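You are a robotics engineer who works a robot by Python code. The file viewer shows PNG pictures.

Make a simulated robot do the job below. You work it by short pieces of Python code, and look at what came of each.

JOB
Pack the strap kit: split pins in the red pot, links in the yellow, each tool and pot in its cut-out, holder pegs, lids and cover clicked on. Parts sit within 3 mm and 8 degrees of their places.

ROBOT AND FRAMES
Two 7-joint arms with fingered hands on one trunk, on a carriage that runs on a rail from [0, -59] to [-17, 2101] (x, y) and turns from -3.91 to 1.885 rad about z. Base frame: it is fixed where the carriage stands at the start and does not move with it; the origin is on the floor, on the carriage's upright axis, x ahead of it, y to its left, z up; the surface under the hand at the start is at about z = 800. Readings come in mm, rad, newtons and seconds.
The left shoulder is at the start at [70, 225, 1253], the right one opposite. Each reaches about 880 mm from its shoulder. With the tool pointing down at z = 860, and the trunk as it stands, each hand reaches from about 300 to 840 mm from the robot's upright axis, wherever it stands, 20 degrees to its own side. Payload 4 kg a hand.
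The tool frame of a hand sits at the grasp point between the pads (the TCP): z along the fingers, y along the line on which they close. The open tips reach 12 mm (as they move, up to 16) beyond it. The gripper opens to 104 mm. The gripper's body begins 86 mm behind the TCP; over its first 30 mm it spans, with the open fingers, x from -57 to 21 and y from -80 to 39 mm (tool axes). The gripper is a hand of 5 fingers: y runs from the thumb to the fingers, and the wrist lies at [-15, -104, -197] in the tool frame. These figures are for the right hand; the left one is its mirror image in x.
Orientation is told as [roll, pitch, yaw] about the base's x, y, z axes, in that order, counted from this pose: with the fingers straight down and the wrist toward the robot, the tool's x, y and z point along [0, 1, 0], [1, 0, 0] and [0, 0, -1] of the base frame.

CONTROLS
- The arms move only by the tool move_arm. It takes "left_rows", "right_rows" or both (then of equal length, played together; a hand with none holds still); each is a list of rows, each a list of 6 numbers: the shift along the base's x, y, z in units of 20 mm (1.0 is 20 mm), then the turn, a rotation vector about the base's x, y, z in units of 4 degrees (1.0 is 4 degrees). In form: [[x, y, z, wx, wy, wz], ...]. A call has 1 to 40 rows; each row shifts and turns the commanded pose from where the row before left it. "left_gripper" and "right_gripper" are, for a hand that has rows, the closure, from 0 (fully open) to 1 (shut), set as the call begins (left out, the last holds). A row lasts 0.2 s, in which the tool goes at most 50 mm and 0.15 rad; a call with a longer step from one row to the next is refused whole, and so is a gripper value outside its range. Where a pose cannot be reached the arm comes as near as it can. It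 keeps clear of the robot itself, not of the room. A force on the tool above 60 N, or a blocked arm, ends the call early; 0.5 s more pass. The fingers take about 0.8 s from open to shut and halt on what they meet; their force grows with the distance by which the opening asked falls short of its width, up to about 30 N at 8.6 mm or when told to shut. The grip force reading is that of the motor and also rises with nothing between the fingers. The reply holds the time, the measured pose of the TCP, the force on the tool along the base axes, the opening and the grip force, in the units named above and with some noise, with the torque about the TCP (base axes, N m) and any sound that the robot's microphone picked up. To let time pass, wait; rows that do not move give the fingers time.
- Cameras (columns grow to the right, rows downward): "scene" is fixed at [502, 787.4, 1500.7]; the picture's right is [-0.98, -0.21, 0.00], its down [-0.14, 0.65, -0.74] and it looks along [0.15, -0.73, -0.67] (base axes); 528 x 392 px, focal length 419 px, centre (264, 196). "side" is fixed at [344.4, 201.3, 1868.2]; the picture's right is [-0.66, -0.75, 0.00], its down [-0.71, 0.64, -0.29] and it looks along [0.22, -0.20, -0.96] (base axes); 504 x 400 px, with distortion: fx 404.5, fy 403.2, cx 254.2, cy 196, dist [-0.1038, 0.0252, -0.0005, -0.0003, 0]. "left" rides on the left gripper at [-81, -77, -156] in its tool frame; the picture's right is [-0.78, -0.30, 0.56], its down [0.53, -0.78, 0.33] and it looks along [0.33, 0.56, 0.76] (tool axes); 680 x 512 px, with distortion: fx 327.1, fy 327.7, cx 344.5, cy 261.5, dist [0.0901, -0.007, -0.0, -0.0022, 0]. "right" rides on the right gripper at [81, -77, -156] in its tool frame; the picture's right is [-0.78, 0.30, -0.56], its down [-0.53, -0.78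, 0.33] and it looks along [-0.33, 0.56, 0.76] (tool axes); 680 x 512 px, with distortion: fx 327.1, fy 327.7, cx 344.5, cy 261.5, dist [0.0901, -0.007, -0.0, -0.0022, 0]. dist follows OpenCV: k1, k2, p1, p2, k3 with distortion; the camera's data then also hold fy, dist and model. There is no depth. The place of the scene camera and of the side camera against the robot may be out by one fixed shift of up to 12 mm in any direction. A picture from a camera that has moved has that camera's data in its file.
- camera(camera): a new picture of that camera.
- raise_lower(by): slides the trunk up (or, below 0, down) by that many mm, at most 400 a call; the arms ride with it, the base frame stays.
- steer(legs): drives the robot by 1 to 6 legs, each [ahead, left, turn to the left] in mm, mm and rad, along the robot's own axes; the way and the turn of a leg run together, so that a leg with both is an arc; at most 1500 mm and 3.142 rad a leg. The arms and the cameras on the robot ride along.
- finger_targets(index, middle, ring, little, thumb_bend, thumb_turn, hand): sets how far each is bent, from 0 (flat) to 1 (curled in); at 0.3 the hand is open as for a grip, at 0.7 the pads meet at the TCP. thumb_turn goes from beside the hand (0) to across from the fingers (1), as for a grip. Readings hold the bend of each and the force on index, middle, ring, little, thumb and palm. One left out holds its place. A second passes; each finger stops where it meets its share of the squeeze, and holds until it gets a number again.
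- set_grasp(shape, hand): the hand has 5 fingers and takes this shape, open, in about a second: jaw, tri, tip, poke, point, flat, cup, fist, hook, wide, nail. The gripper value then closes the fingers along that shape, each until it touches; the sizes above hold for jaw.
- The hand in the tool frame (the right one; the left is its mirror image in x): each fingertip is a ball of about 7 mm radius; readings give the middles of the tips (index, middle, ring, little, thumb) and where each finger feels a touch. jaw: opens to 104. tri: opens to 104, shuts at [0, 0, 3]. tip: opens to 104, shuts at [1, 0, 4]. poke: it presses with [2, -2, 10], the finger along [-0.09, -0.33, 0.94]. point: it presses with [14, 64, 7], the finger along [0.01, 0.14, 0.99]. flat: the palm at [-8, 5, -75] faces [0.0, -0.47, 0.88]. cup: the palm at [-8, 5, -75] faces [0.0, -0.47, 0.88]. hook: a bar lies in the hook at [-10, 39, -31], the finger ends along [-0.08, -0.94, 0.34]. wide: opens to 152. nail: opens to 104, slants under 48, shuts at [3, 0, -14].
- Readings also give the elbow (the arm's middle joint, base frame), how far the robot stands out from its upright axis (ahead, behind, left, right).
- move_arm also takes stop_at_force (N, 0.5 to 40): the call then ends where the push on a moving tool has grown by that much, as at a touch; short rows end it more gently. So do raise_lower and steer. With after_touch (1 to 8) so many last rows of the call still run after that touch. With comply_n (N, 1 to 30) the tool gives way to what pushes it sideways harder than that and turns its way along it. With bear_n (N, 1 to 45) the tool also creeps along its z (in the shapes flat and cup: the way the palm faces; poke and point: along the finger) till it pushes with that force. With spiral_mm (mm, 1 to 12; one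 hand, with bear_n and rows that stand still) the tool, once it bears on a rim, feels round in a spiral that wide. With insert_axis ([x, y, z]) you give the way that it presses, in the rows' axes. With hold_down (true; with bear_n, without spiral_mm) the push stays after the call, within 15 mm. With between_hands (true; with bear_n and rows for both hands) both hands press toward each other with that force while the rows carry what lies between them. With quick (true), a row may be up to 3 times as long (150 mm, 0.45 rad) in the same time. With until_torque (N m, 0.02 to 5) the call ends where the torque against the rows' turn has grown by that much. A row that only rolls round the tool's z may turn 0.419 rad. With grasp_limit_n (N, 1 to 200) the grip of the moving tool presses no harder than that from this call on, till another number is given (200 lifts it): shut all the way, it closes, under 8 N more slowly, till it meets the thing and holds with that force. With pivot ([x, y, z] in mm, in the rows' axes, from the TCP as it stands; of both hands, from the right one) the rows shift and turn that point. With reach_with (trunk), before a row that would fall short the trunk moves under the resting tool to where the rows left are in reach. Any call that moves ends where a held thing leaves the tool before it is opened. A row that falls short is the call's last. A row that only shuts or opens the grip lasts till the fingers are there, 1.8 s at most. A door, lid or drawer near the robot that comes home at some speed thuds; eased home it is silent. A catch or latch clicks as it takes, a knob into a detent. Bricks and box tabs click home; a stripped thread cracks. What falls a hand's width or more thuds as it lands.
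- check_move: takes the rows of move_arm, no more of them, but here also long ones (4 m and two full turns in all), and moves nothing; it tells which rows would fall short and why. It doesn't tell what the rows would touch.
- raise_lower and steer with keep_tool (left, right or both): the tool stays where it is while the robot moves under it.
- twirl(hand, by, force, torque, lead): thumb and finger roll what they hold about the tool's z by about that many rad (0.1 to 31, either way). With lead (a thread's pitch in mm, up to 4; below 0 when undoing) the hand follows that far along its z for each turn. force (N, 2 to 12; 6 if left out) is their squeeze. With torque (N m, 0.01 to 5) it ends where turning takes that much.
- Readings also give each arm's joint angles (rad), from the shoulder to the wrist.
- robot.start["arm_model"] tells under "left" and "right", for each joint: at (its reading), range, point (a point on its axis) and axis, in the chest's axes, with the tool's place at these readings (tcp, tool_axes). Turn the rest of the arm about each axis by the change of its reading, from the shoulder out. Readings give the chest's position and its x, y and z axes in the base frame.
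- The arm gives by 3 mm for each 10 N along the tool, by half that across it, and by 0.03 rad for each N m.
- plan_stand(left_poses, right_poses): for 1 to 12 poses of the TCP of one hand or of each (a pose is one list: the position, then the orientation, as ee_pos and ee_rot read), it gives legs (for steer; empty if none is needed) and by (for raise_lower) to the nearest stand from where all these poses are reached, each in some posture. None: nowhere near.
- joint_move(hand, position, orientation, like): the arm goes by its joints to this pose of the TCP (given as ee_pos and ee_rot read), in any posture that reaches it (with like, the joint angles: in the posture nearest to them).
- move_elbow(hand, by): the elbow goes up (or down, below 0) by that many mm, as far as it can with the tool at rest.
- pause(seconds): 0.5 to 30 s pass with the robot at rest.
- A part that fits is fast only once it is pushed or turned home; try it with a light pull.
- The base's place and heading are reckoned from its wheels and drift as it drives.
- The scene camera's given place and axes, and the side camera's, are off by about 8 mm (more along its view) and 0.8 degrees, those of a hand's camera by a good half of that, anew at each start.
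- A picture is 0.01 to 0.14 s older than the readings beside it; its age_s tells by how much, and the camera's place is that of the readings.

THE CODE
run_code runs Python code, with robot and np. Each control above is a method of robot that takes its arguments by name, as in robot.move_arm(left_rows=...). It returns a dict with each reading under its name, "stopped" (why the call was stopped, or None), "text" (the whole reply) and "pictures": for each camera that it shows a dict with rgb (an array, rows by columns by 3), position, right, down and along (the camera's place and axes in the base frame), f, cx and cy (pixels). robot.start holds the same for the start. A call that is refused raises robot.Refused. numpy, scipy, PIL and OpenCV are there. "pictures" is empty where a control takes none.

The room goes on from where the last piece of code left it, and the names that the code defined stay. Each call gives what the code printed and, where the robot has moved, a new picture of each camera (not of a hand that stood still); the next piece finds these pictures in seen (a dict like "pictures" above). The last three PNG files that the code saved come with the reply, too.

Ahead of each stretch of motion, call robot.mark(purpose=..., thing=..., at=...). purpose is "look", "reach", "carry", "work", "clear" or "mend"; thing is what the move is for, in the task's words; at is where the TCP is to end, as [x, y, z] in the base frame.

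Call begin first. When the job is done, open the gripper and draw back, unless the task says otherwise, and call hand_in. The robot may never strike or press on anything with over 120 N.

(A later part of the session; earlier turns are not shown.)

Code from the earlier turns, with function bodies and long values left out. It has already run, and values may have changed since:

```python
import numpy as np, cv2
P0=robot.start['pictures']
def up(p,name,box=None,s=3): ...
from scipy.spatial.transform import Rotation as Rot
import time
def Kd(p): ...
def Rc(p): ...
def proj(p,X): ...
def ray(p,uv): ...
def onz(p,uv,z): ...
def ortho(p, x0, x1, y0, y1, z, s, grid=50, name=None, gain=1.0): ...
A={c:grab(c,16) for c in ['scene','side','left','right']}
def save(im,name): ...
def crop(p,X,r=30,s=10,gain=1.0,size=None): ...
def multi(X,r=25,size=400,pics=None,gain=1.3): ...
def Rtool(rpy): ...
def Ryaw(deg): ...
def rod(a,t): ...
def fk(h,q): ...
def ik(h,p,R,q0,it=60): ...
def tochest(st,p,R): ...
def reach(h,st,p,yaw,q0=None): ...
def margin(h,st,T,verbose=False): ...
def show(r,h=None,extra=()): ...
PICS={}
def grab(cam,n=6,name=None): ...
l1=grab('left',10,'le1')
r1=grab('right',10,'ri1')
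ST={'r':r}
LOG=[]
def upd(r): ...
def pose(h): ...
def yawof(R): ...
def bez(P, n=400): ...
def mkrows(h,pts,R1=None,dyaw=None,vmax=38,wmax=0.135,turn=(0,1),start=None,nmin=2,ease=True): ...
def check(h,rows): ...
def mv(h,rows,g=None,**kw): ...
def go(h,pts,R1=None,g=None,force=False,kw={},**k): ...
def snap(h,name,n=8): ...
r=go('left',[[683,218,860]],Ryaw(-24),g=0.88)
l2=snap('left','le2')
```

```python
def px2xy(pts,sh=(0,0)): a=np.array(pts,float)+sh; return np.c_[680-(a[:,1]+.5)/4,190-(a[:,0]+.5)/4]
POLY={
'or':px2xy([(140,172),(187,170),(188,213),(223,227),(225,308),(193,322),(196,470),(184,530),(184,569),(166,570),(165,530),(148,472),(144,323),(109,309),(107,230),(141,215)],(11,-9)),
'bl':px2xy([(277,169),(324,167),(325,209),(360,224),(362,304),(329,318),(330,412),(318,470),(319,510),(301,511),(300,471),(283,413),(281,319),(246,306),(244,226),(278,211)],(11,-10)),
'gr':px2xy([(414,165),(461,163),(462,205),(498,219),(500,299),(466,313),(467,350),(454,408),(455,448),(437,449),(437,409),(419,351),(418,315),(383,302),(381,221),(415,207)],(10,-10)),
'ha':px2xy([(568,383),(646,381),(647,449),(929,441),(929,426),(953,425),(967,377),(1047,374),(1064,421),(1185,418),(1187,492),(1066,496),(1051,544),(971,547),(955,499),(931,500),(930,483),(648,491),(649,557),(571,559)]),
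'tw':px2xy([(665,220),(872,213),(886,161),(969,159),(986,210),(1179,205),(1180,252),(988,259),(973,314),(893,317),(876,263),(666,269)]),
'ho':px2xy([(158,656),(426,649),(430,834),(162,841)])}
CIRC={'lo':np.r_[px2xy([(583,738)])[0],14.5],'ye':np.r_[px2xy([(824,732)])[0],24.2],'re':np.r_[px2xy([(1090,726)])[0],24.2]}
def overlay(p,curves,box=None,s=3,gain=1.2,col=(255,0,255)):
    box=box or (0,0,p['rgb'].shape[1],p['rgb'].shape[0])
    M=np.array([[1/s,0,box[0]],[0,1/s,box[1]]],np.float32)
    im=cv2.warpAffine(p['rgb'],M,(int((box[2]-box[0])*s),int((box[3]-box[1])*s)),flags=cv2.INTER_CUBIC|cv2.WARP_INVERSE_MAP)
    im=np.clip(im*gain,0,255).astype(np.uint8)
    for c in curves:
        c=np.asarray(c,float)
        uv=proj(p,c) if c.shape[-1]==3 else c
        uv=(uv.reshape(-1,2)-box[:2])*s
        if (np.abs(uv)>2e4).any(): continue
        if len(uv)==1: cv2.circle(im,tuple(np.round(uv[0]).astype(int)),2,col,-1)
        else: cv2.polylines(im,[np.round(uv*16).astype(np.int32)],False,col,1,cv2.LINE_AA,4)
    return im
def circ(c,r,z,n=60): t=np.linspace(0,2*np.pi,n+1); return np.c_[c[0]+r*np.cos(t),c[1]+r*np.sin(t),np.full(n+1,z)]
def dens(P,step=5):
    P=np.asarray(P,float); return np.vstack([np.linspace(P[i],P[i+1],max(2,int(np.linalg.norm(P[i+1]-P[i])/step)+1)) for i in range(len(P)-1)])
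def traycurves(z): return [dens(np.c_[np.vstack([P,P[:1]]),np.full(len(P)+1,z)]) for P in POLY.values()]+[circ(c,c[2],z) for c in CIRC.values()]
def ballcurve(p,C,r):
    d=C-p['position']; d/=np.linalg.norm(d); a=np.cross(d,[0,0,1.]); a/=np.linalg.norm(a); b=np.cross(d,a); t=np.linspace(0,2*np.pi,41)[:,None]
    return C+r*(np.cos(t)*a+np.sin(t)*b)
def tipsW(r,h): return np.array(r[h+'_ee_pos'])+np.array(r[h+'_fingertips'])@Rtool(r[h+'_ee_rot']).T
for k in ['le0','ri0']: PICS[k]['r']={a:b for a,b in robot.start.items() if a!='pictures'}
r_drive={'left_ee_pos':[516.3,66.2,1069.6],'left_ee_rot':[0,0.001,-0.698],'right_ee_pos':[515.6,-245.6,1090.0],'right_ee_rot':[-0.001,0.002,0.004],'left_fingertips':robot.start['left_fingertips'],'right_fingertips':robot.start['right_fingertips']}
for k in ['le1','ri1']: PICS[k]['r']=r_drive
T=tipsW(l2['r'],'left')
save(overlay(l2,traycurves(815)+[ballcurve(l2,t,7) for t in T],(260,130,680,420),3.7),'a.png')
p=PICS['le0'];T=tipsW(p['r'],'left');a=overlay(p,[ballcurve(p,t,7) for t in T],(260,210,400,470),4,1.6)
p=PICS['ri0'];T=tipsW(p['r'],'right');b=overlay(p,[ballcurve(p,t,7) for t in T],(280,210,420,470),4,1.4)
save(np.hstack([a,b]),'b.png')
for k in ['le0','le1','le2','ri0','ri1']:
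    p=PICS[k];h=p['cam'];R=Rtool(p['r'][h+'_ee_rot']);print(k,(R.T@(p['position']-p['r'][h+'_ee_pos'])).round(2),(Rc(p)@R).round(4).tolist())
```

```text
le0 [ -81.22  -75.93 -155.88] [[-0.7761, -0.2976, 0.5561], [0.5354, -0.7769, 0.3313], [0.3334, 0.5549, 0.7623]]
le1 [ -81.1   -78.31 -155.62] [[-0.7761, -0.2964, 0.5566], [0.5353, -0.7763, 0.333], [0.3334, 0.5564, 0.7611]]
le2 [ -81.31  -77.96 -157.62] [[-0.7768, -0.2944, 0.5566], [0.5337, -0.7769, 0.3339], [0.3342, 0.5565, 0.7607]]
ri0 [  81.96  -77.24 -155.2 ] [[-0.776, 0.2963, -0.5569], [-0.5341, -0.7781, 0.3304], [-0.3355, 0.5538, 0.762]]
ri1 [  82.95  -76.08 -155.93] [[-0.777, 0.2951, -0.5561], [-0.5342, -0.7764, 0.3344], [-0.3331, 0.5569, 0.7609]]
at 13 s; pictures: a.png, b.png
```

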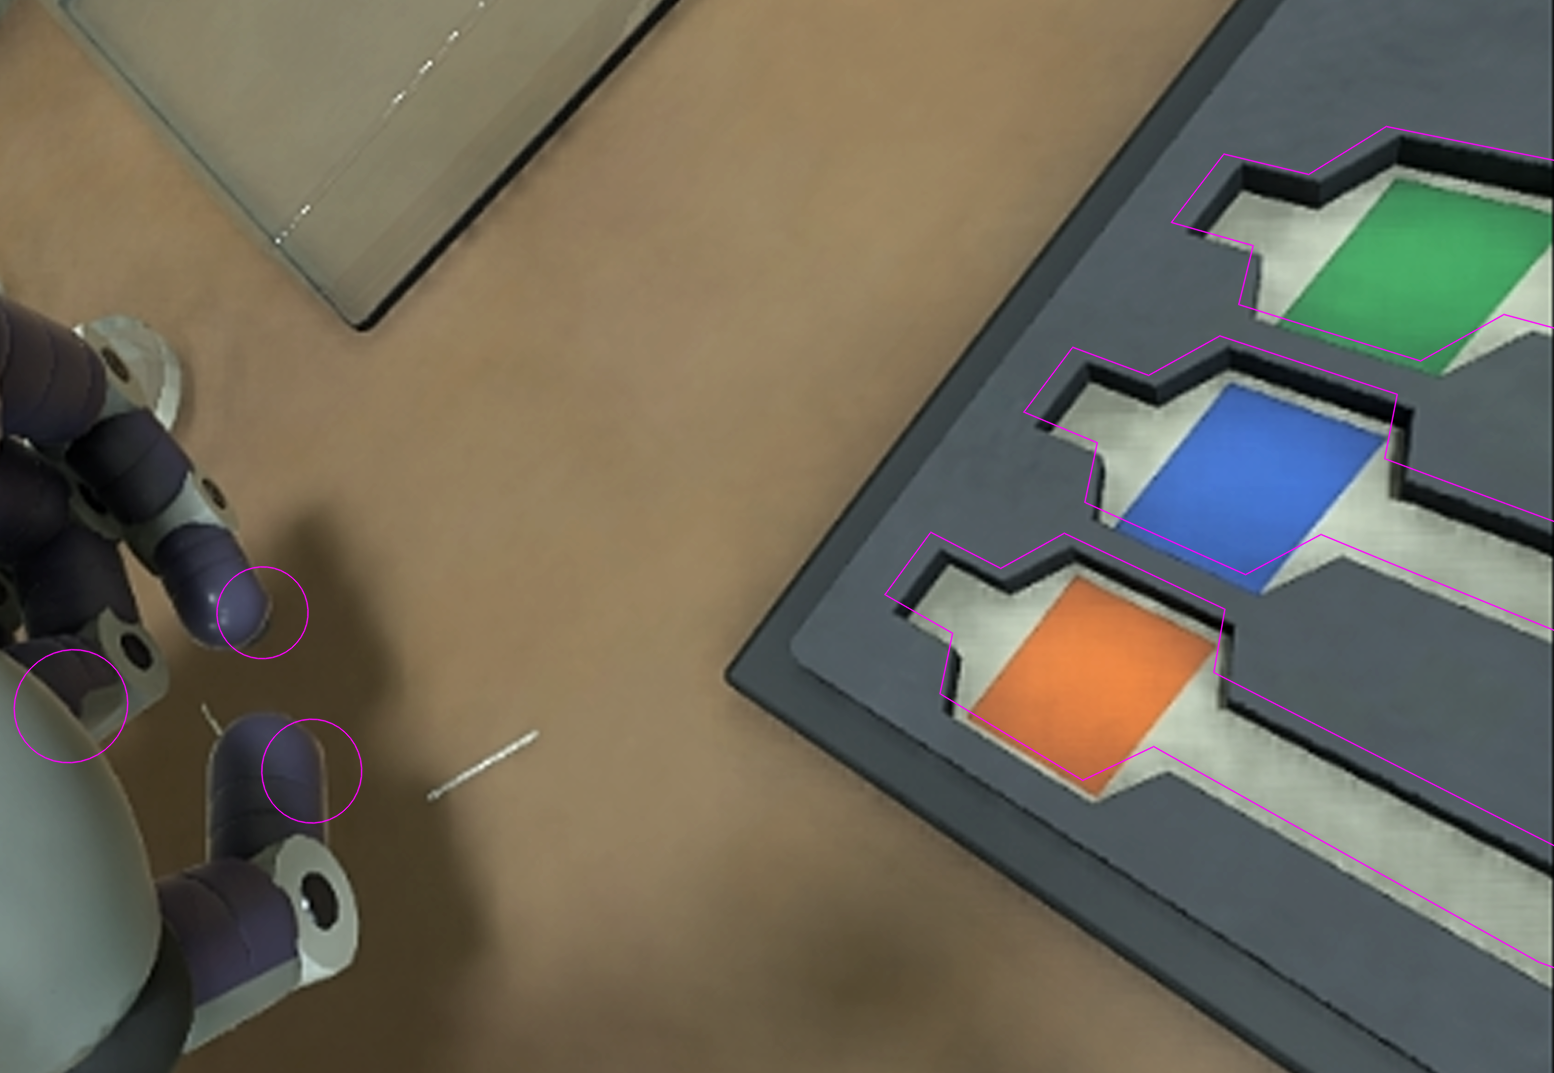

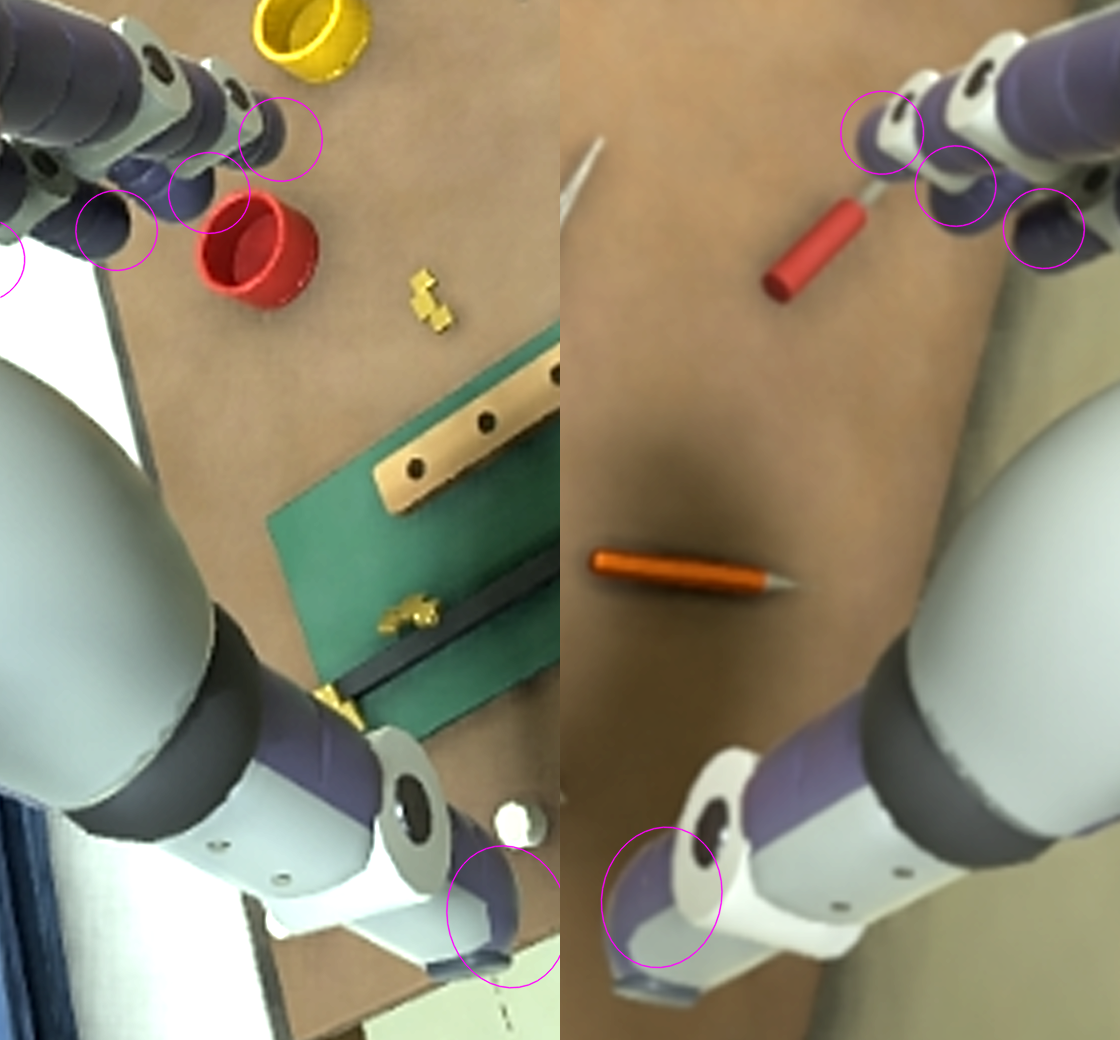

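```python
def fkW(r,h):
    p,R,pts,_=fk(h,r[h+'_joint angles']); C=np.array(r['chest axes']).T if 0 else np.array(r['chest axes'])
    return np.array(r['chest position'])+C@p,C@R
r_drive.update({'left_joint angles':[0.489, 0.703, -0.15, 2.368, 0.712, -1.944, 0.621],'right_joint angles':[1.08, 0.017, -0.574, 1.33, 0.649, -1.573, 0.009],'chest position':[-1.1, 157.9, 1252.6],'chest axes':[[0.7662, -0.6427, 0.0], [0.6427, 0.7662, 0.0001], [-0.0001, -0.0001, 1.0]]})
for k in ['le0','le1','le2','ri0','ri1']:
    p=PICS[k];h=p['cam'];pf,Rf=fkW(p['r'],h)
    print(k,'fk-ee',(pf-p['r'][h+'_ee_pos']).round(2),'cam in fk frame',(Rf.T@(p['position']-pf)).round(2),'rot',Rot.from_matrix(Rf@Rtool(p['r'][h+'_ee_rot']).T).as_rotvec().round(4))
print(seen['left']['position'],l2['position'],P0['left']['position'],A['left']['position'])
```

```text
le0 fk-ee [ 1.09  0.03 -1.48] cam in fk frame [ -81.39  -77.07 -157.26] rot [ 0.      0.0013 -0.0018]
le1 fk-ee [-335.98  584.98   -0.75] cam in fk frame [-601.45 -211.6  -156.35] rot [-1.0000e-04 -7.0000e-04  1.3952e+00]
le2 fk-ee [-6.2126e+02  6.2228e+02  2.2000e-01] cam in fk frame [-801.16 -259.14 -155.58] rot [-1.400e-03  6.000e-04  1.397e+00]
ri0 fk-ee [-0.6  -0.09 -0.08] cam in fk frame [  81.56  -76.9  -155.4 ] rot [-0.0022  0.0007 -0.0019]
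ri1 fk-ee [-2.9690e+01  8.4291e+02 -2.1000e-01] cam in fk frame [ -81.27 -757.4  -155.38] rot [2.4000e-03 1.0000e-03 1.3986e+00]
[ 576.3  176.5 1015.5] [ 576.3  176.5 1015.5] [ 378.7  180.3 1225.7] [ 378.7  180.3 1225.7]
at 13 s; pictures: none, as the robot has not moved
```

```python
def fkW(r,h):
    p,R,pts,_=fk(h,r[h+'_joint angles']); C=np.array(r['chest axes']).T
    return np.array(r['chest position'])+C@p,C@R
for k in ['le0','le1','le2','ri0','ri1']:
    p=PICS[k];h=p['cam'];pf,Rf=fkW(p['r'],h)
    print(k,'fk-ee',(pf-p['r'][h+'_ee_pos']).round(2),'cam in fk frame',(Rf.T@(p['position']-pf)).round(2),'rot',Rot.from_matrix(Rf@Rtool(p['r'][h+'_ee_rot']).T).as_rotvec().round(4),(Rc(p)@Rf).round(4)[2])
```

```text
le0 fk-ee [ 1.09  0.03 -1.48] cam in fk frame [ -81.39  -77.07 -157.26] rot [ 0.      0.0013 -0.0018] [0.3344 0.5553 0.7616]
le1 fk-ee [-0.05 -1.11 -0.65] cam in fk frame [ -80.26  -78.82 -156.35] rot [-0.0004 -0.0007 -0.0007] [0.3337 0.5556 0.7616]
le2 fk-ee [ 1.07 -1.04  0.22] cam in fk frame [ -80.87  -79.6  -157.24] rot [-0.0007  0.0012  0.0013] [0.3343 0.5576 0.7599]
ri0 fk-ee [-0.6  -0.09 -0.08] cam in fk frame [  81.56  -76.9  -155.4 ] rot [-0.0022  0.0007 -0.0019] [-0.3327  0.555   0.7624]
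ri1 fk-ee [ 0.77  0.39 -0.14] cam in fk frame [  83.15  -76.49 -155.94] rot [ 0.0024 -0.0009  0.0027] [-0.3364  0.5553  0.7606]
at 13 s; pictures: none, as the robot has not moved
```

```python
from scipy.ndimage import map_coordinates
from scipy.sparse import lil_matrix
NOM={'left':(np.array([-81.2,-77.2,-156.]),np.array([[-0.7764,-0.2963,0.5564],[0.5346,-0.7771,0.3321],[0.334,0.5553,0.7617]])),
     'right':(np.array([81.2,-77.2,-156.]),np.array([[-0.7764,0.2963,-0.5564],[-0.5346,-0.7771,0.3321],[-0.334,0.5553,0.7617]]))}
for h in NOM: U,_,Vt=np.linalg.svd(NOM[h][1]); NOM[h]=(NOM[h][0],U@Vt)
def rv2(v):
    t=np.linalg.norm(v); return np.eye(3) if t<1e-12 else rod(np.asarray(v)/t,t)
PAR={'m_left':np.zeros(6),'m_right':np.zeros(6),'m_scene':np.zeros(6),'m_side':np.zeros(6),'zf':np.array([815.]),'s0':np.zeros(3),'s1':np.zeros(3),'zt':np.array([800.])}
PRI={'m_left':(np.zeros(6),np.r_[[5]*3,[.01]*3]),'m_right':(np.zeros(6),np.r_[[5]*3,[.01]*3]),'m_scene':(np.zeros(6),np.r_[[12]*3,[.015]*3]),'m_side':(np.zeros(6),np.r_[[12]*3,[.015]*3]),
     'zf':(np.array([815.]),np.array([10.])),'zt':(np.array([800.]),np.array([3.])),'s0':(np.zeros(3),np.array([2,3,.004])),'s1':(np.zeros(3),np.array([1e-3,1e-3,1e-6]))}
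for k,P in POLY.items(): PAR['poly_'+k]=P.ravel().copy(); PRI['poly_'+k]=(P.ravel().copy(),np.full(P.size,8.))
for k,c in CIRC.items(): PAR['circ_'+k]=c.copy(); PRI['circ_'+k]=(c.copy(),np.full(3,8.))
STAND_C={'s0':np.array([0,0,0.]),'s1':np.array([0,160,0.])}
def standT(s,par=None):
    v=(par or PAR)[s]; Rz=rod(np.array([0,0,1.]),v[2]); c=STAND_C[s]
    return Rz,c-Rz@c+np.array([v[0],v[1],0])   # world = Rz@reading + t
def reg(name,stand):
    p=PICS[name]; p['stand']=stand; p['name']=name
    if p['cam'] in NOM and 'n_'+name not in PAR:
        PAR['n_'+name]=np.zeros(6); PRI['n_'+name]=(np.zeros(6),np.r_[[.7]*3,[.0015]*3])
SRC={'mode':'ee'}
def tcpW(p,par=None):
    par=par or PAR; h=p['cam']; r=p['r']
    if '_T' not in p: p['_T']=(np.array(r[h+'_ee_pos'],float),Rtool(r[h+'_ee_rot']))
    t,R=p['_T']
    if SRC['mode']=='cam':
        R=Rc(p).T@NOM[h][1]; t=p['position']-R@NOM[h][0]
    n=par['n_'+p['name']]; Rz,ts=standT(p['stand'],par)
    return Rz@(t+n[:3])+ts,Rz@rv2(n[3:])@R
def cam(name,par=None):
    par=par or PAR; p=PICS[name]; h=p['cam']; q=dict(p); m=par['m_'+h]
    if h in NOM:
        t,R=tcpW(p,par); q['position']=t+R@(NOM[h][0]+m[:3]); Rr=(R@rv2(m[3:])@NOM[h][1].T).T
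    else:
        q['position']=p['position']+m[:3]; Rr=(rv2(m[3:])@Rc(p).T).T
    q['right'],q['down'],q['along']=Rr
    return q
def camtool(h,par=None):
    m=(par or PAR)['m_'+h]; q=dict(A[h]); q['position']=NOM[h][0]+m[:3]; q['right'],q['down'],q['along']=(rv2(m[3:])@NOM[h][1].T).T; return q
def gpoly(k,par=None): return (par or PAR)['poly_'+k].reshape(-1,2)
def traycurves(z=None):
    z=PAR['zf'][0] if z is None else z
    return [dens(np.c_[np.vstack([gpoly(k),gpoly(k)[:1]]),np.full(len(gpoly(k))+1,z)]) for k in POLY]+[circ(PAR['circ_'+k],PAR['circ_'+k][2],z) for k in CIRC]
def traysamples(step=2.0):
    S=[]
    for k in POLY:
        P=gpoly(k); area=np.sum(P[:,0]*np.roll(P[:,1],-1)-P[:,1]*np.roll(P[:,0],-1))
        for i in range(len(P)):
            a,b=P[i],P[(i+1)%len(P)]; L=np.linalg.norm(b-a); d=(b-a)/L; n=np.array([d[1],-d[0]])*np.sign(area)
            m=max(1,int((L-3)/step)); 
            for t in (np.linspace(1.7,L-1.7,m) if m>1 else [L/2]): S.append((k,i,a+d*t,n))
    for k in CIRC:
        c=PAR['circ_'+k]
        for t in np.arange(0,2*np.pi,step/c[2]): n=np.array([np.cos(t),np.sin(t)]); S.append((k,-1,c[:2]+c[2]*n,n))
    return S
def gray(p):
    if '_g' not in PICS[p['name']]: PICS[p['name']]['_g']=p['rgb'].astype(np.float32).max(2)
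    return PICS[p['name']]['_g']
def trayedges(name,rng=2.0,shift=(0,0),depth=6.0,skip=(),scoreonly=False,S=None):
    p=cam(name); S=S or traysamples(); z=PAR['zf'][0]; G=gray(p)
    X=np.array([np.r_[s[2]+shift,z] for s in S]); N=np.array([np.r_[s[3],0] for s in S]); Tn=np.c_[-N[:,1],N[:,0],N[:,2]]
    u=proj(p,X); tt=proj(p,X+Tn*.5)-u; tt/=np.linalg.norm(tt,axis=1,keepdims=True)+1e-9; nn=np.c_[-tt[:,1],tt[:,0]]
    sc=np.sum((proj(p,X+N*.5)-u)*nn,1)*2; nn*=np.sign(sc)[:,None]; sc=np.abs(sc)
    wall=-np.sum((proj(p,X-[0,0,depth])-u)*nn,1)
    H,W=G.shape; ok=(u[:,0]>6)&(u[:,0]<W-7)&(u[:,1]>6)&(u[:,1]<H-7)&((wall<-0.1)|(wall>2.6))&np.array([s[0] not in skip for s in S])
    ts=np.arange(-rng-1.5,rng+1.51,.25) if not scoreonly else np.array([-1,1.])
    prof=0
    for o in ([-.7,0,.7] if not scoreonly else [0]):
        Q=u[:,None]+nn[:,None]*ts[None,:,None]+tt[:,None]*o
        prof=prof+map_coordinates(G,[Q[...,1],Q[...,0]],order=1)
    sg=np.where(wall>0,1,-1)
    if scoreonly: return np.sum((np.clip((prof[:,1]-prof[:,0])*sg/(prof[:,1]+10),-.4,.4))[ok])
    prof/=3; out=[]
    for j in np.where(ok)[0]:
        g=(prof[j,4:]-prof[j,:-4])*sg[j]; tc=ts[2:-2]; m=np.abs(tc)<=rng
        k=np.argmax(np.where(m,g,-1e9))
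        if abs(tc[k])>=rng-.1: continue
        k0=max(0,k-5);k1=min(len(g),k+6); w=np.clip(g[k0:k1]-.3*g[k],0,None)
        if w.sum()<=0: continue
        t=(w*tc[k0:k1]).sum()/w.sum(); fo=np.interp(t+1.7,ts,prof[j])
        if g[k]<0.17*fo or g[k]<8 or fo>135 or fo<30: continue
        q=u[j]+nn[j]*(t+2); c=p['rgb'][int(round(q[1])),int(round(q[0]))].astype(float)
        if abs(c[2]-c[1])>.22*fo or c[0]>c[1]+.08*fo: continue
        out.append((S[j][0],S[j][1],u[j]+nn[j]*t,sc[j],sg[j]))
    return out
def coarse(name,R=8,st=1.0,skip=()):
    S=traysamples(4); best=max(((trayedges(name,shift=np.array([a,b]),scoreonly=True,S=S,skip=skip),a,b) for a in np.arange(-R,R+.1,st) for b in np.arange(-R,R+.1,st)))
    return best
EDG={};PTS={};BALL={}
PAR['eb']=np.zeros(4);PRI['eb']=(np.zeros(4),np.full(4,.2))
def setedges(name,E):
    if not E: EDG.pop(name,None); return
    uv=np.array([e[2] for e in E]); K,d=Kd(PICS[name])
    n=cv2.undistortPointsIter(uv.reshape(-1,1,2),K,d,None,None,(3,50,1e-9)).reshape(-1,2)
    keys=np.array([e[0] for e in E])
    EDG[name]=dict(uv=uv,n=np.c_[n,np.ones(len(n))],key=keys,idx=np.array([e[1] for e in E]),sc=np.array([e[3] for e in E]),sg=np.array([e[4] for e in E]),grp={k:np.where(keys==k)[0] for k in set(keys)})
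def edgeres(name,par):
    e=EDG[name];p=cam(name,par); v=e['n']@Rc(p); X=(p['position']+v*((par['zf'][0]-p['position'][2])/v[:,2])[:,None])[:,:2]; d=np.zeros(len(X))
    for k,I in e['grp'].items():
        if k in CIRC: c=par['circ_'+k]; d[I]=np.linalg.norm(X[I]-c[:2],axis=1)-c[2]
        else:
            P=gpoly(k,par); a=P[e['idx'][I]]; b=P[(e['idx'][I]+1)%len(P)]; t=b-a; t/=np.linalg.norm(t,axis=1,keepdims=True)
            d[I]=((X[I]-a)[:,0]*t[:,1]-(X[I]-a)[:,1]*t[:,0])*PSG[k]
    o=2 if p['cam']=='right' else 0
    return (d*e['sc']-np.where(e['sg']>0,par['eb'][o],par['eb'][o+1]))/0.45
PSG={k:np.sign(np.sum(P[:,0]*np.roll(P[:,1],-1)-P[:,1]*np.roll(P[:,0],-1))) for k,P in POLY.items()}
def blocks():
    B=[]
    for name in EDG:
        p=PICS[name]; deps=['m_'+p['cam'],'zf','eb']+(['n_'+name,p['stand']] if p['cam'] in NOM else [])+[('circ_' if k in CIRC else 'poly_')+k for k in EDG[name]['grp']]
        B.append((lambda par,name=name:edgeres(name,par),deps,True,'E'+name))
    for name,obs in PTS.items():
        p=PICS[name]; ks=list(obs); uv=np.array([obs[k][:2] for k in ks]); sg=np.array([obs[k][2] for k in ks])[:,None]
        deps=['m_'+p['cam']]+(['n_'+name,p['stand']] if p['cam'] in NOM else [])+['p_'+k for k in ks]
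        B.append((lambda par,name=name,ks=ks,uv=uv,sg=sg:((proj(cam(name,par),np.array([par['p_'+k] for k in ks]))-uv)/sg).ravel(),deps,True,'P'+name))
    for key,(h,C,uv,sg) in BALL.items():
        B.append((lambda par,h=h,C=C,uv=uv,sg=sg:(proj(camtool(h,par),np.array(C))-uv)/sg,['m_'+h],False,'B'+key))
    for key,(f,deps) in XTRA.items(): B.append((f,deps,False,'X'+key))
    return B
XTRA={}
def solve(free=None,it=4,verbose=True):
    B=blocks(); keys=[k for k in PAR if free is None or k in free]
    B=[b for b in B if any(d in keys for d in b[1])]
    off={};n=0
    for k in keys: off[k]=n;n+=len(PAR[k])
    for _ in range(it):
        H=np.zeros((n,n));g=np.zeros(n)
        for k in keys:
            mu,s=PRI[k];I=off[k]+np.arange(len(mu));H[I,I]+=1/s**2;g[I]+=(PAR[k]-mu)/s**2
        for f,deps,rob,nm in B:
            r0=np.atleast_1d(f(PAR)); J=[];I=[]
            for k in deps:
                if k not in off: continue
                for i in range(len(PAR[k])):
                    e=1e-3 if PRI[k][1][i]>.05 else 1e-6
                    PAR[k][i]+=e; J.append((f(PAR)-r0)/e); PAR[k][i]-=e; I.append(off[k]+i)
            J=np.array(J).T; w=1/(1+(r0/2)**2) if rob else np.ones(len(r0))
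            if nm[0]=='E': w=w*0.3
            H[np.ix_(I,I)]+=J.T@(J*w[:,None]); g[I]+=J.T@(w*r0)
        dx=-np.linalg.solve(H,g)
        for k in keys: PAR[k]+=dx[off[k]:off[k]+len(PAR[k])]
    C=np.sqrt(np.diag(np.linalg.inv(H))); SD.update({k:C[off[k]:off[k]+len(PAR[k])] for k in keys})
    if verbose: print({nm:(round(float(np.median(np.abs(f(PAR)))),2),len(np.atleast_1d(f(PAR)))) for f,deps,rob,nm in B})
SD={}
def rep(keys):
    for k in keys: print(k,PAR[k].round(4 if k[0] in 'mns' else 2).tolist(),'sd',SD[k].round(4 if k[0] in 'mns' else 2).tolist() if k in SD else '')
for k in ['le0','ri0','sc0','si0']: reg(k,'s0')
for k in ['le1','ri1','le2']: reg(k,'s1')
for k in ['le0','ri0','le1','ri1','le2']:
    b=coarse(k,8,1.0); E=trayedges(k,shift=np.array(b[1:])); setedges(k,E); print(k,b,len(E))
save(np.hstack([overlay(PICS['le2'],[],(295,275,360,365),10,2.0),overlay(PICS['le0'],[],(275,225,340,315),10,2.0)]),'a.png')
save(np.hstack([overlay(PICS['ri0'],[],(345,220,410,310),10,1.5),overlay(PICS['ri0'],[],(280,390,345,480),10,1.5)]),'b.png')
```

```text
le0 (np.float64(51.01427307794588), np.float64(-3.0), np.float64(3.0)) 302
ri0 (np.float64(26.58513653235003), np.float64(-4.0), np.float64(-6.0)) 151
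le1 (np.float64(55.71689740757458), np.float64(0.0), np.float64(0.0)) 345
ri1 (np.float64(25.547074502789556), np.float64(-5.0), np.float64(-7.0)) 148
le2 (np.float64(18.356889849458135), np.float64(-2.0), np.float64(2.0)) 111
at 13 s; pictures: a.png, b.png
```

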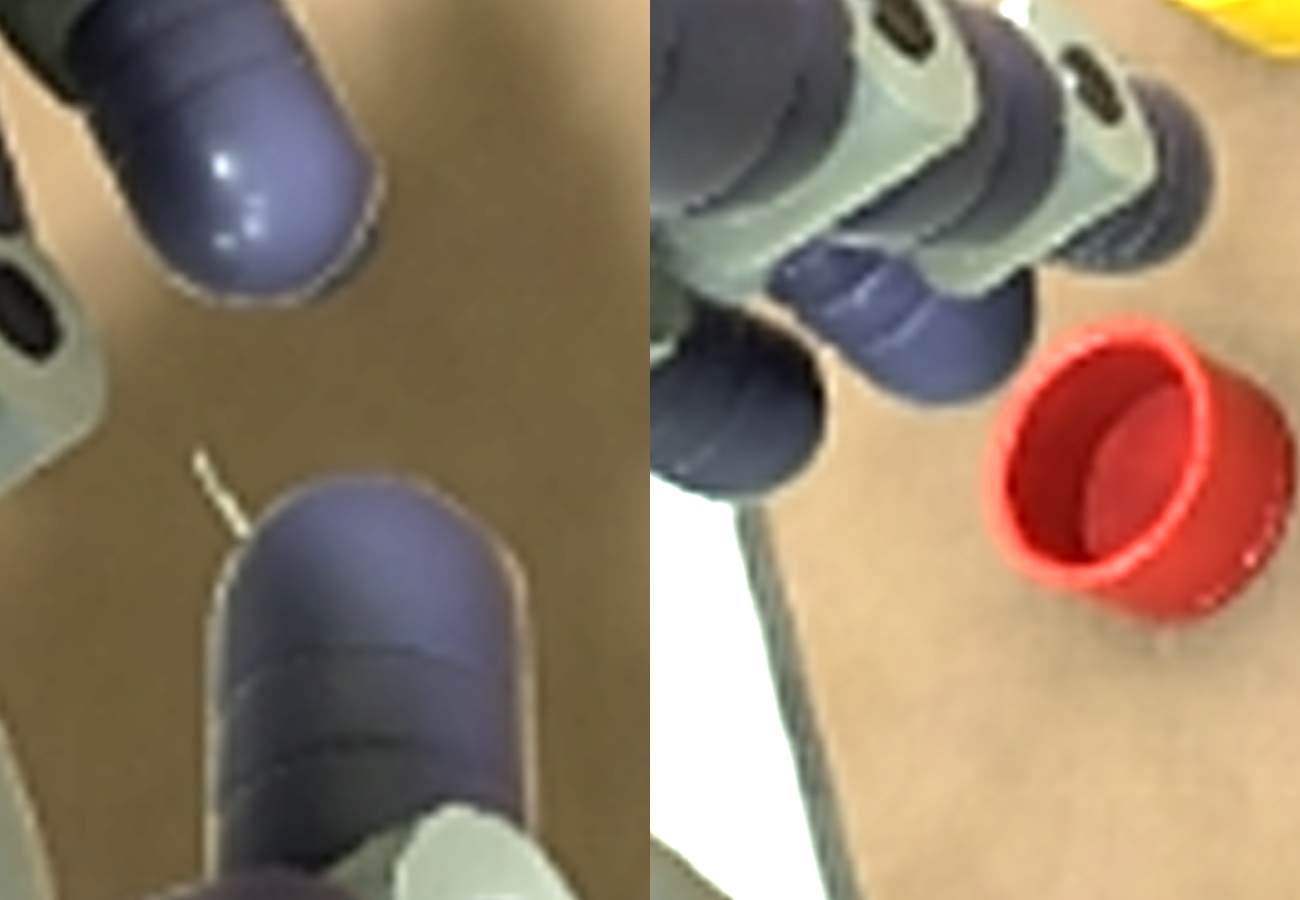

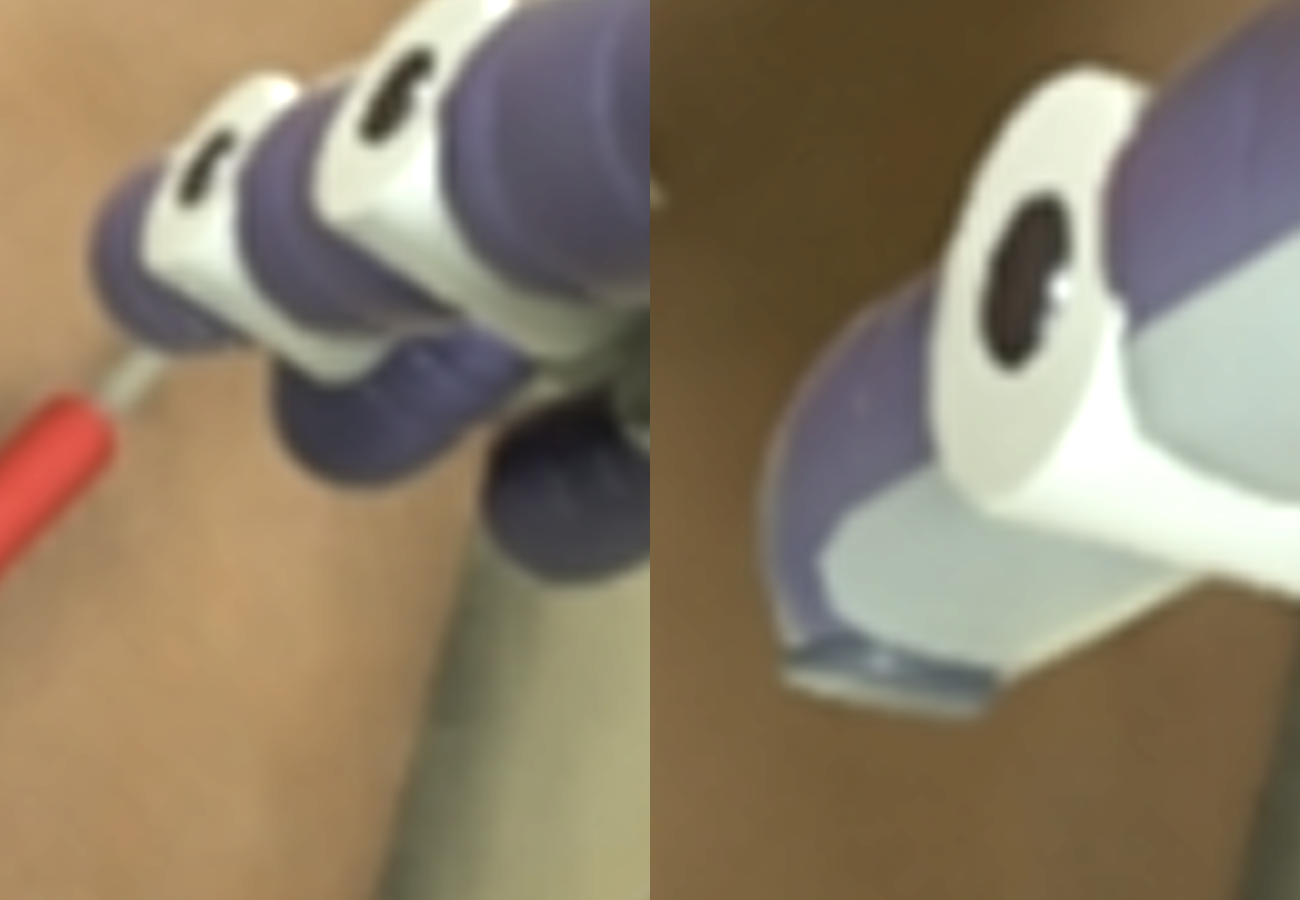

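```python
F2=l2['r']['left_fingertips'];F0=robot.start['left_fingertips'];G0=robot.start['right_fingertips']
BALL={'l2i':('left',F2[0],np.array([320.2,292.8]),.7),'l2t':('left',F2[4],np.array([331.8,337.8]),.7),
'l0i':('left',F0[0],np.array([321.5,242.4]),.8),'l0m':('left',F0[1],np.array([303.7,255.6]),.8),'l0r':('left',F0[2],np.array([282.6,264.8]),.8),'l0t':('left',F0[4],np.array([373.5,437.5]),2.),
'r0i':('right',G0[0],np.array([363.8,245.6]),.8),'r0m':('right',G0[1],np.array([382.2,259.0]),.8),'r0r':('right',G0[2],np.array([403.0,268.3]),.8),'r0t':('right',G0[4],np.array([307,442]),2.)}
t0=time.time()
solve(it=3)
for rep_ in range(2):
    for k in ['le0','ri0','le1','ri1','le2']: setedges(k,trayedges(k))
    solve(it=3)
rep(['m_left','m_right','zf','s0','eb']+['n_'+k for k in ['le0','ri0','le1','ri1','le2']]+['circ_'+k for k in CIRC]); print(time.time()-t0)
c=cam('le2'); t,R=tcpW(PICS['le2'])
save(overlay(c,traycurves()+[ballcurve(c,t+R@f,7) for f in np.array(F2)],(260,130,680,420),3.7),'a.png')
save(overlay(cam('le1'),traycurves(),(340,190,610,510),4),'b.png')
print(onz(c,[[260+430/3.7,130+797/3.7],[260+538/3.7,130+733/3.7]],800.5))
```

```text
{'Ele0': (0.13, 302), 'Eri0': (0.16, 151), 'Ele1': (0.21, 345), 'Eri1': (0.16, 148), 'Ele2': (0.11, 111), 'Bl2i': (1.23, 2), 'Bl2t': (0.4, 2), 'Bl0i': (0.91, 2), 'Bl0m': (0.8, 2), 'Bl0r': (1.14, 2), 'Bl0t': (0.55, 2), 'Br0i': (0.55, 2), 'Br0m': (0.39, 2), 'Br0r': (1.52, 2), 'Br0t': (0.58, 2)}
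{'Ele0': (0.14, 308), 'Eri0': (0.14, 150), 'Ele1': (0.19, 340), 'Eri1': (0.17, 152), 'Ele2': (0.11, 109), 'Bl2i': (1.23, 2), 'Bl2t': (0.4, 2), 'Bl0i': (0.9, 2), 'Bl0m': (0.79, 2), 'Bl0r': (1.14, 2), 'Bl0t': (0.56, 2), 'Br0i': (0.54, 2), 'Br0m': (0.39, 2), 'Br0r': (1.52, 2), 'Br0t': (0.58, 2)}
{'Ele0': (0.13, 301), 'Eri0': (0.14, 152), 'Ele1': (0.19, 335), 'Eri1': (0.17, 152), 'Ele2': (0.1, 109), 'Bl2i': (1.23, 2), 'Bl2t': (0.4, 2), 'Bl0i': (0.9, 2), 'Bl0m': (0.79, 2), 'Bl0r': (1.14, 2), 'Bl0t': (0.56, 2), 'Br0i': (0.55, 2), 'Br0m': (0.39, 2), 'Br0r': (1.52, 2), 'Br0t': (0.58, 2)}
m_left [-3.1977, -0.2898, 4.9071, 0.0018, 0.0002, -0.0048] sd [0.7226, 0.6206, 0.738, 0.0027, 0.0025, 0.0027]
m_right [-0.137, 1.0964, 3.1316, -0.0021, 0.0069, -0.0062] sd [1.2118, 1.234, 0.9433, 0.0048, 0.0038, 0.0035]
zf [808.79] sd [1.49]
s0 [0.2746, -0.2872, -0.0015] sd [0.7789, 1.2282, 0.0017]
eb [0.07, 0.04, 0.01, -0.03] sd [0.18, 0.13, 0.2, 0.18]
n_le0 [0.2718, -0.1481, -0.3065, 0.0002, 0.0001, 0.0002] sd [0.6338, 0.6361, 0.6222, 0.0014, 0.0014, 0.0013]
n_ri0 [-0.2381, 0.1325, -0.2237, -0.0002, 0.0005, 0.0002] sd [0.632, 0.6327, 0.6042, 0.0014, 0.0014, 0.0013]
n_le1 [-0.6403, -0.0057, 0.1986, 0.0001, 0.0007, -0.0003] sd [0.6251, 0.6064, 0.6005, 0.0014, 0.0014, 0.0013]
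n_ri1 [0.4068, 0.2545, 0.2548, 0.0004, -0.0006, 0.0002] sd [0.6188, 0.5943, 0.601, 0.0014, 0.0014, 0.0013]
n_le2 [1.1402, 0.3898, 0.1073, 0.0, -0.0002, 0.0004] sd [0.5706, 0.5888, 0.6398, 0.0015, 0.0015, 0.0014]
circ_lo [492.91, 42.55, 14.21] sd [0.71, 0.64, 0.18]
circ_ye [494.78, -18.17, 24.36] sd [0.91, 0.79, 0.53]
circ_re [496.84, -84.77, 24.3] sd [0.84, 0.75, 0.21]
4.876351833343506
[[682.94784627 226.53562938 800.5       ]
 [673.45038612 203.61579794 800.5       ]]
at 13 s; pictures: a.png, b.png
```

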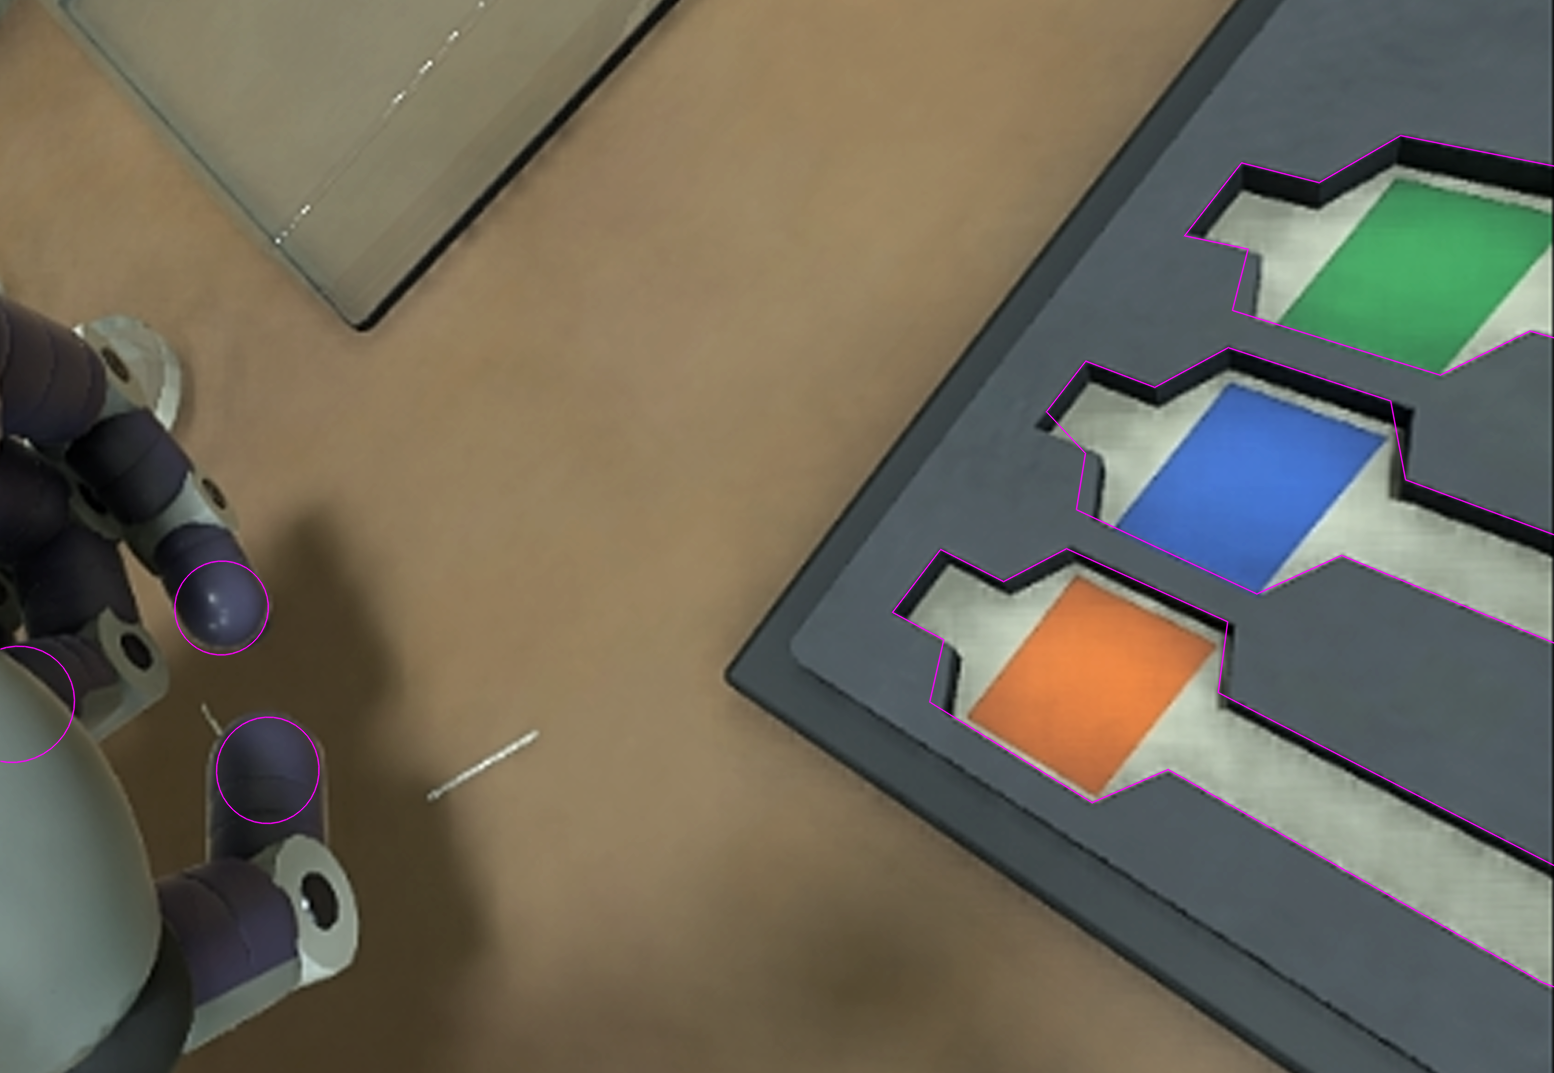

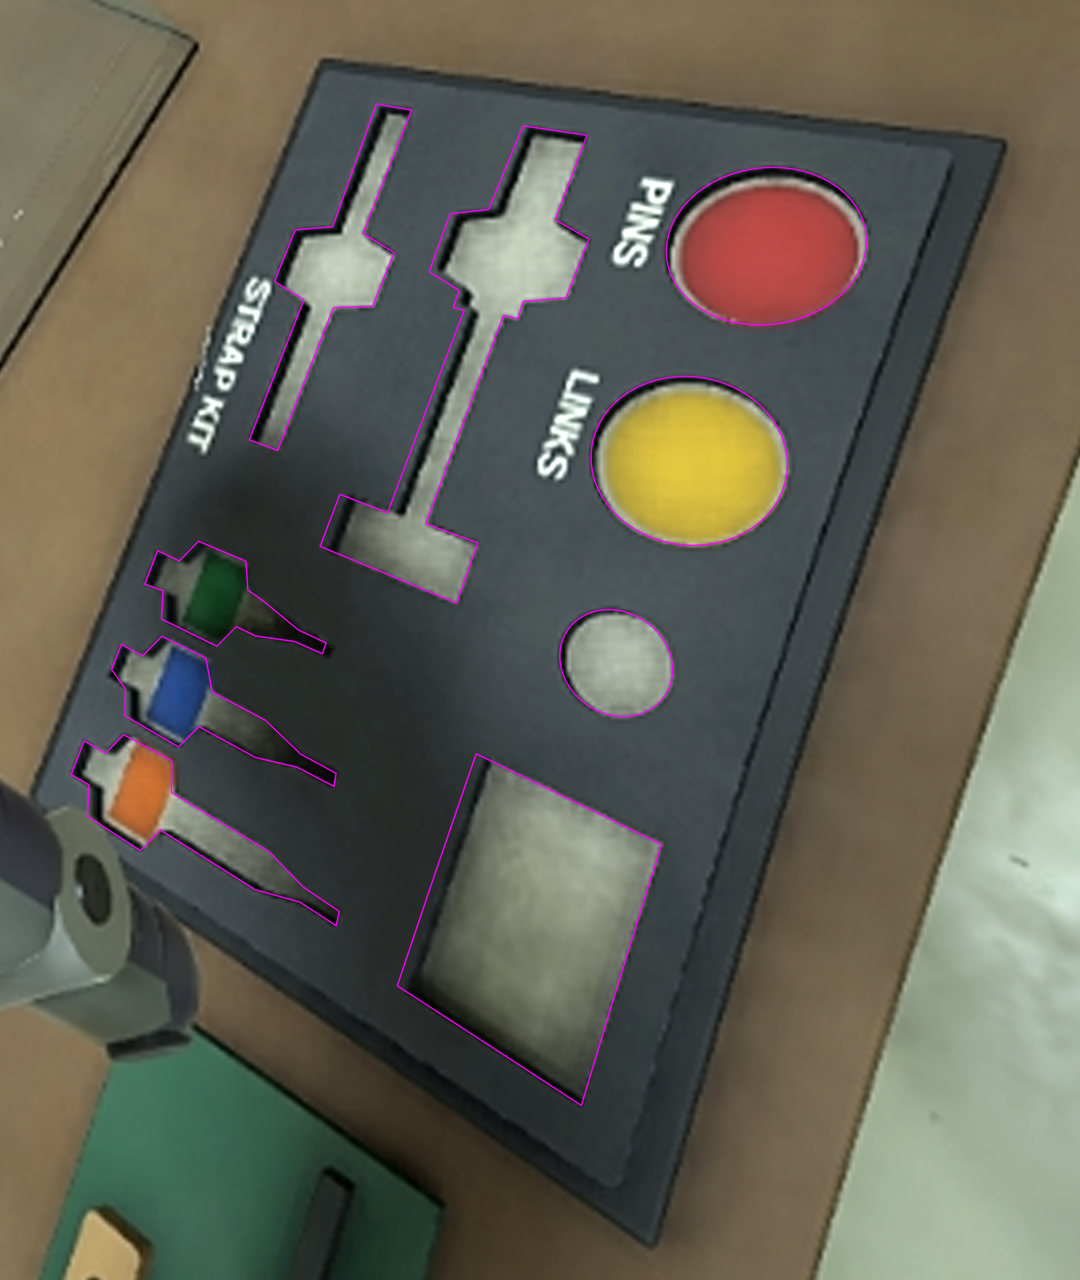

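```python
def simfit(A_,B_):
    w=np.ones(len(A_))
    for _ in range(20):
        a=A_[:,0]+1j*A_[:,1]; b=B_[:,0]+1j*B_[:,1]; M=np.c_[a,np.ones(len(a))]*w[:,None]; s=np.linalg.lstsq(M,b*w,rcond=None)[0]; e=np.abs(a*s[0]+s[1]-b); w=1/np.sqrt(1+(e/.4)**2)
    return s
s_=simfit(np.vstack(list(POLY.values())),np.vstack([gpoly(k) for k in POLY]))
for k,P in POLY.items():
    z=(P[:,0]+1j*P[:,1])*s_[0]+s_[1]; Q=np.c_[z.real,z.imag]; PAR['poly_'+k]=Q.ravel().copy(); PRI['poly_'+k]=(Q.ravel().copy(),np.full(P.size,2.5))
def refit(names,n=2,**k):
    for i in range(n):
        for nm in names: setedges(nm,trayedges(nm))
        solve(it=3,verbose=(i==n-1),**k)
refit(['le0','ri0','le1','ri1','le2'])
def tri(obs):
    M=np.zeros((3,3));b=np.zeros(3);L=[]
    for nm,uv in obs.items():
        c=cam(nm);d=ray(c,uv)[0];Pm=np.eye(3)-np.outer(d,d);L.append((c,Pm))
    w=np.ones(len(L))
    for _ in range(2):
        X=np.linalg.solve(sum(P*ww for (c,P),ww in zip(L,w)),sum(P@c['position']*ww for (c,P),ww in zip(L,w)))
        w=np.array([(c['f']/np.linalg.norm(X-c['position']))**2 for c,P in L])
    return X,[ (proj(cam(nm),X)-uv).round(1).tolist() for nm,uv in obs.items()]
def U(box,s,x,y): return np.array([box[0]+x/s,box[1]+y/s])
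b2=(260,130);
def Uup(box,s,x,y): return np.array([box[0]+(x+.5)/s-.5,box[1]+(y+.5)/s-.5])
print(tri({'le2':U(b2,3.7,430,797),'le0':Uup((290,160),9,1105,501)}))
print(tri({'le2':U(b2,3.7,538,733),'le0':Uup((290,160),9,1251,462)}))
print('cover corner',tri({'le2':U(b2,3.7,363,331),'le0':Uup((260,100),4,670,215)}))
print('tray corner',tri({'le2':U(b2,3.7,726,675),'le0':Uup((260,100),4,771,434)}))
print('P2',onz(cam('le0'),[Uup((290,160),9,875,352),Uup((290,160),9,909,447)],797))
rep(['zf','m_left'])
```

```text
{'Ele0': (0.14, 306), 'Eri0': (0.15, 151), 'Ele1': (0.2, 348), 'Eri1': (0.17, 152), 'Ele2': (0.16, 106), 'Bl2i': (1.23, 2), 'Bl2t': (0.39, 2), 'Bl0i': (0.9, 2), 'Bl0m': (0.79, 2), 'Bl0r': (1.15, 2), 'Bl0t': (0.56, 2), 'Br0i': (0.55, 2), 'Br0m': (0.39, 2), 'Br0r': (1.52, 2), 'Br0t': (0.59, 2)}
(array([684.75220356, 227.54034099, 796.94800584]), [[-0.1, 0.0], [0.3, 0.0]])
(array([675.72966598, 204.35794699, 795.44787896]), [[0.0, -0.0], [-0.0, 0.0]])
cover corner (array([786.32241048, 159.226919  , 779.69943949]), [[0.1, 0.1], [-0.1, -0.3]])
tray corner (array([653.09234701, 174.73527067, 800.26942921]), [[-0.0, 0.0], [0.0, -0.0]])
P2 [[743.04094734 250.39978709 797.        ]
 [719.91312081 253.07516248 797.        ]]
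zf [808.7] sd [1.16]
m_left [-3.2087, -0.2801, 4.8554, 0.0019, 0.0, -0.0049] sd [0.6801, 0.6021, 0.604, 0.0025, 0.0023, 0.0023]
at 13 s; pictures: none, as the robot has not moved
```

```python
def tcp_for(h,C,yaw,mid=None):
    f=np.array(ST['r'][h+'_fingertips']); mid=(f[0]+f[4])/2 if mid is None else np.array(mid)
    o=Ryaw(yaw)@np.array([mid[0],mid[1],0]); return np.array([C[0]-o[0],C[1]-o[1],C[2]])
Z6=[0,0,0,0,0,0]
tg=tcp_for('left',[679,215.3,798],-22)
robot.mark(purpose='reach',thing='split pin',at=tg.round(1).tolist())
r=go('left',[tg+[0,0,25],tg],Ryaw(-22),vmax=20); show(r,'left')
r=mv('left',[Z6]*4,bear_n=3); show(r,'left'); print(r['text'][-500:])
l3=snap('left','le3'); reg('le3','s1')
save(overlay(l3,[],(270,250,400,380),8,1.8),'a.png')
```

```text
stopped: None t 14.3
left pos [681.1, 217.3, 798.4] rot [-0.1, 0.1, -21.9] F [-0.8, -0.3, 0.2] w 12.9 g 0.1
   ff [0.1, 0.1, 0.1, 0.0, 0.0, 0.0] tips [-2.7, 13.1, -13.7] [-3.1, -13.9, -14.9] q [-0.119, 0.77, 0.063, 1.686, 0.522, -0.979, 0.428] el [345.2, 474.6, 1005.3]
   extra {"left joints allow a turn about the tool's z of": [3.142, -3.491]}
   chest [-1.1, 158.0, 1252.1] base [-1.8, 156.1, -0.695]
stopped: None t 15.6
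left pos [680.4, 217.9, 793.3] rot [-0.1, 0.1, -21.9] F [0.5, 0.2, -0.3] w 12.9 g 0.0
   ff [0.0, 0.0, 0.1, 0.1, 0.0, 0.0] tips [-2.7, 13.1, -13.7] [-3.1, -13.9, -14.9] q [-0.117, 0.764, 0.056, 1.672, 0.517, -0.967, 0.424] el [341.5, 474.6, 1006.7]
   extra {'left_mean force': [0.3, -0.04, 0.18], 'right_mean force': [0.03, -0.23, -0.17], "left joints allow a turn about the tool's z of": [3.142, -3.316]}
   chest [-1.0, 158.0, 1252.1] base [-1.8, 156.1, -0.695]
[-11.3, 59.1, 4.4], [-28.3, 59.3, -0.1], [-43.9, 56.4, -18.6], [0.2, -58.3, 1.6]]
right_joint angles: [1.082, 0.017, -0.574, 1.33, 0.649, -1.574, 0.009]
right_elbow: [148.0, -254.6, 1107.8]
left joints allow a turn about the tool's z of: [3.142, -3.316]
trunk travel left (down, up): [-748.0, 192.0]
robot x, y, heading: [-1.8, 156.1, -0.695]
stands out: [738.0, 1498.0, 1727.0, 415.0]
chest position: [-1.0, 158.0, 1252.1]
chest axes: [[0.7662, -0.6426, 0.0], [0.6426, 0.7662, 0.0], [0.0, 0.0, 1.0]]
at 16 s; pictures: scene, left, side, a.png
```

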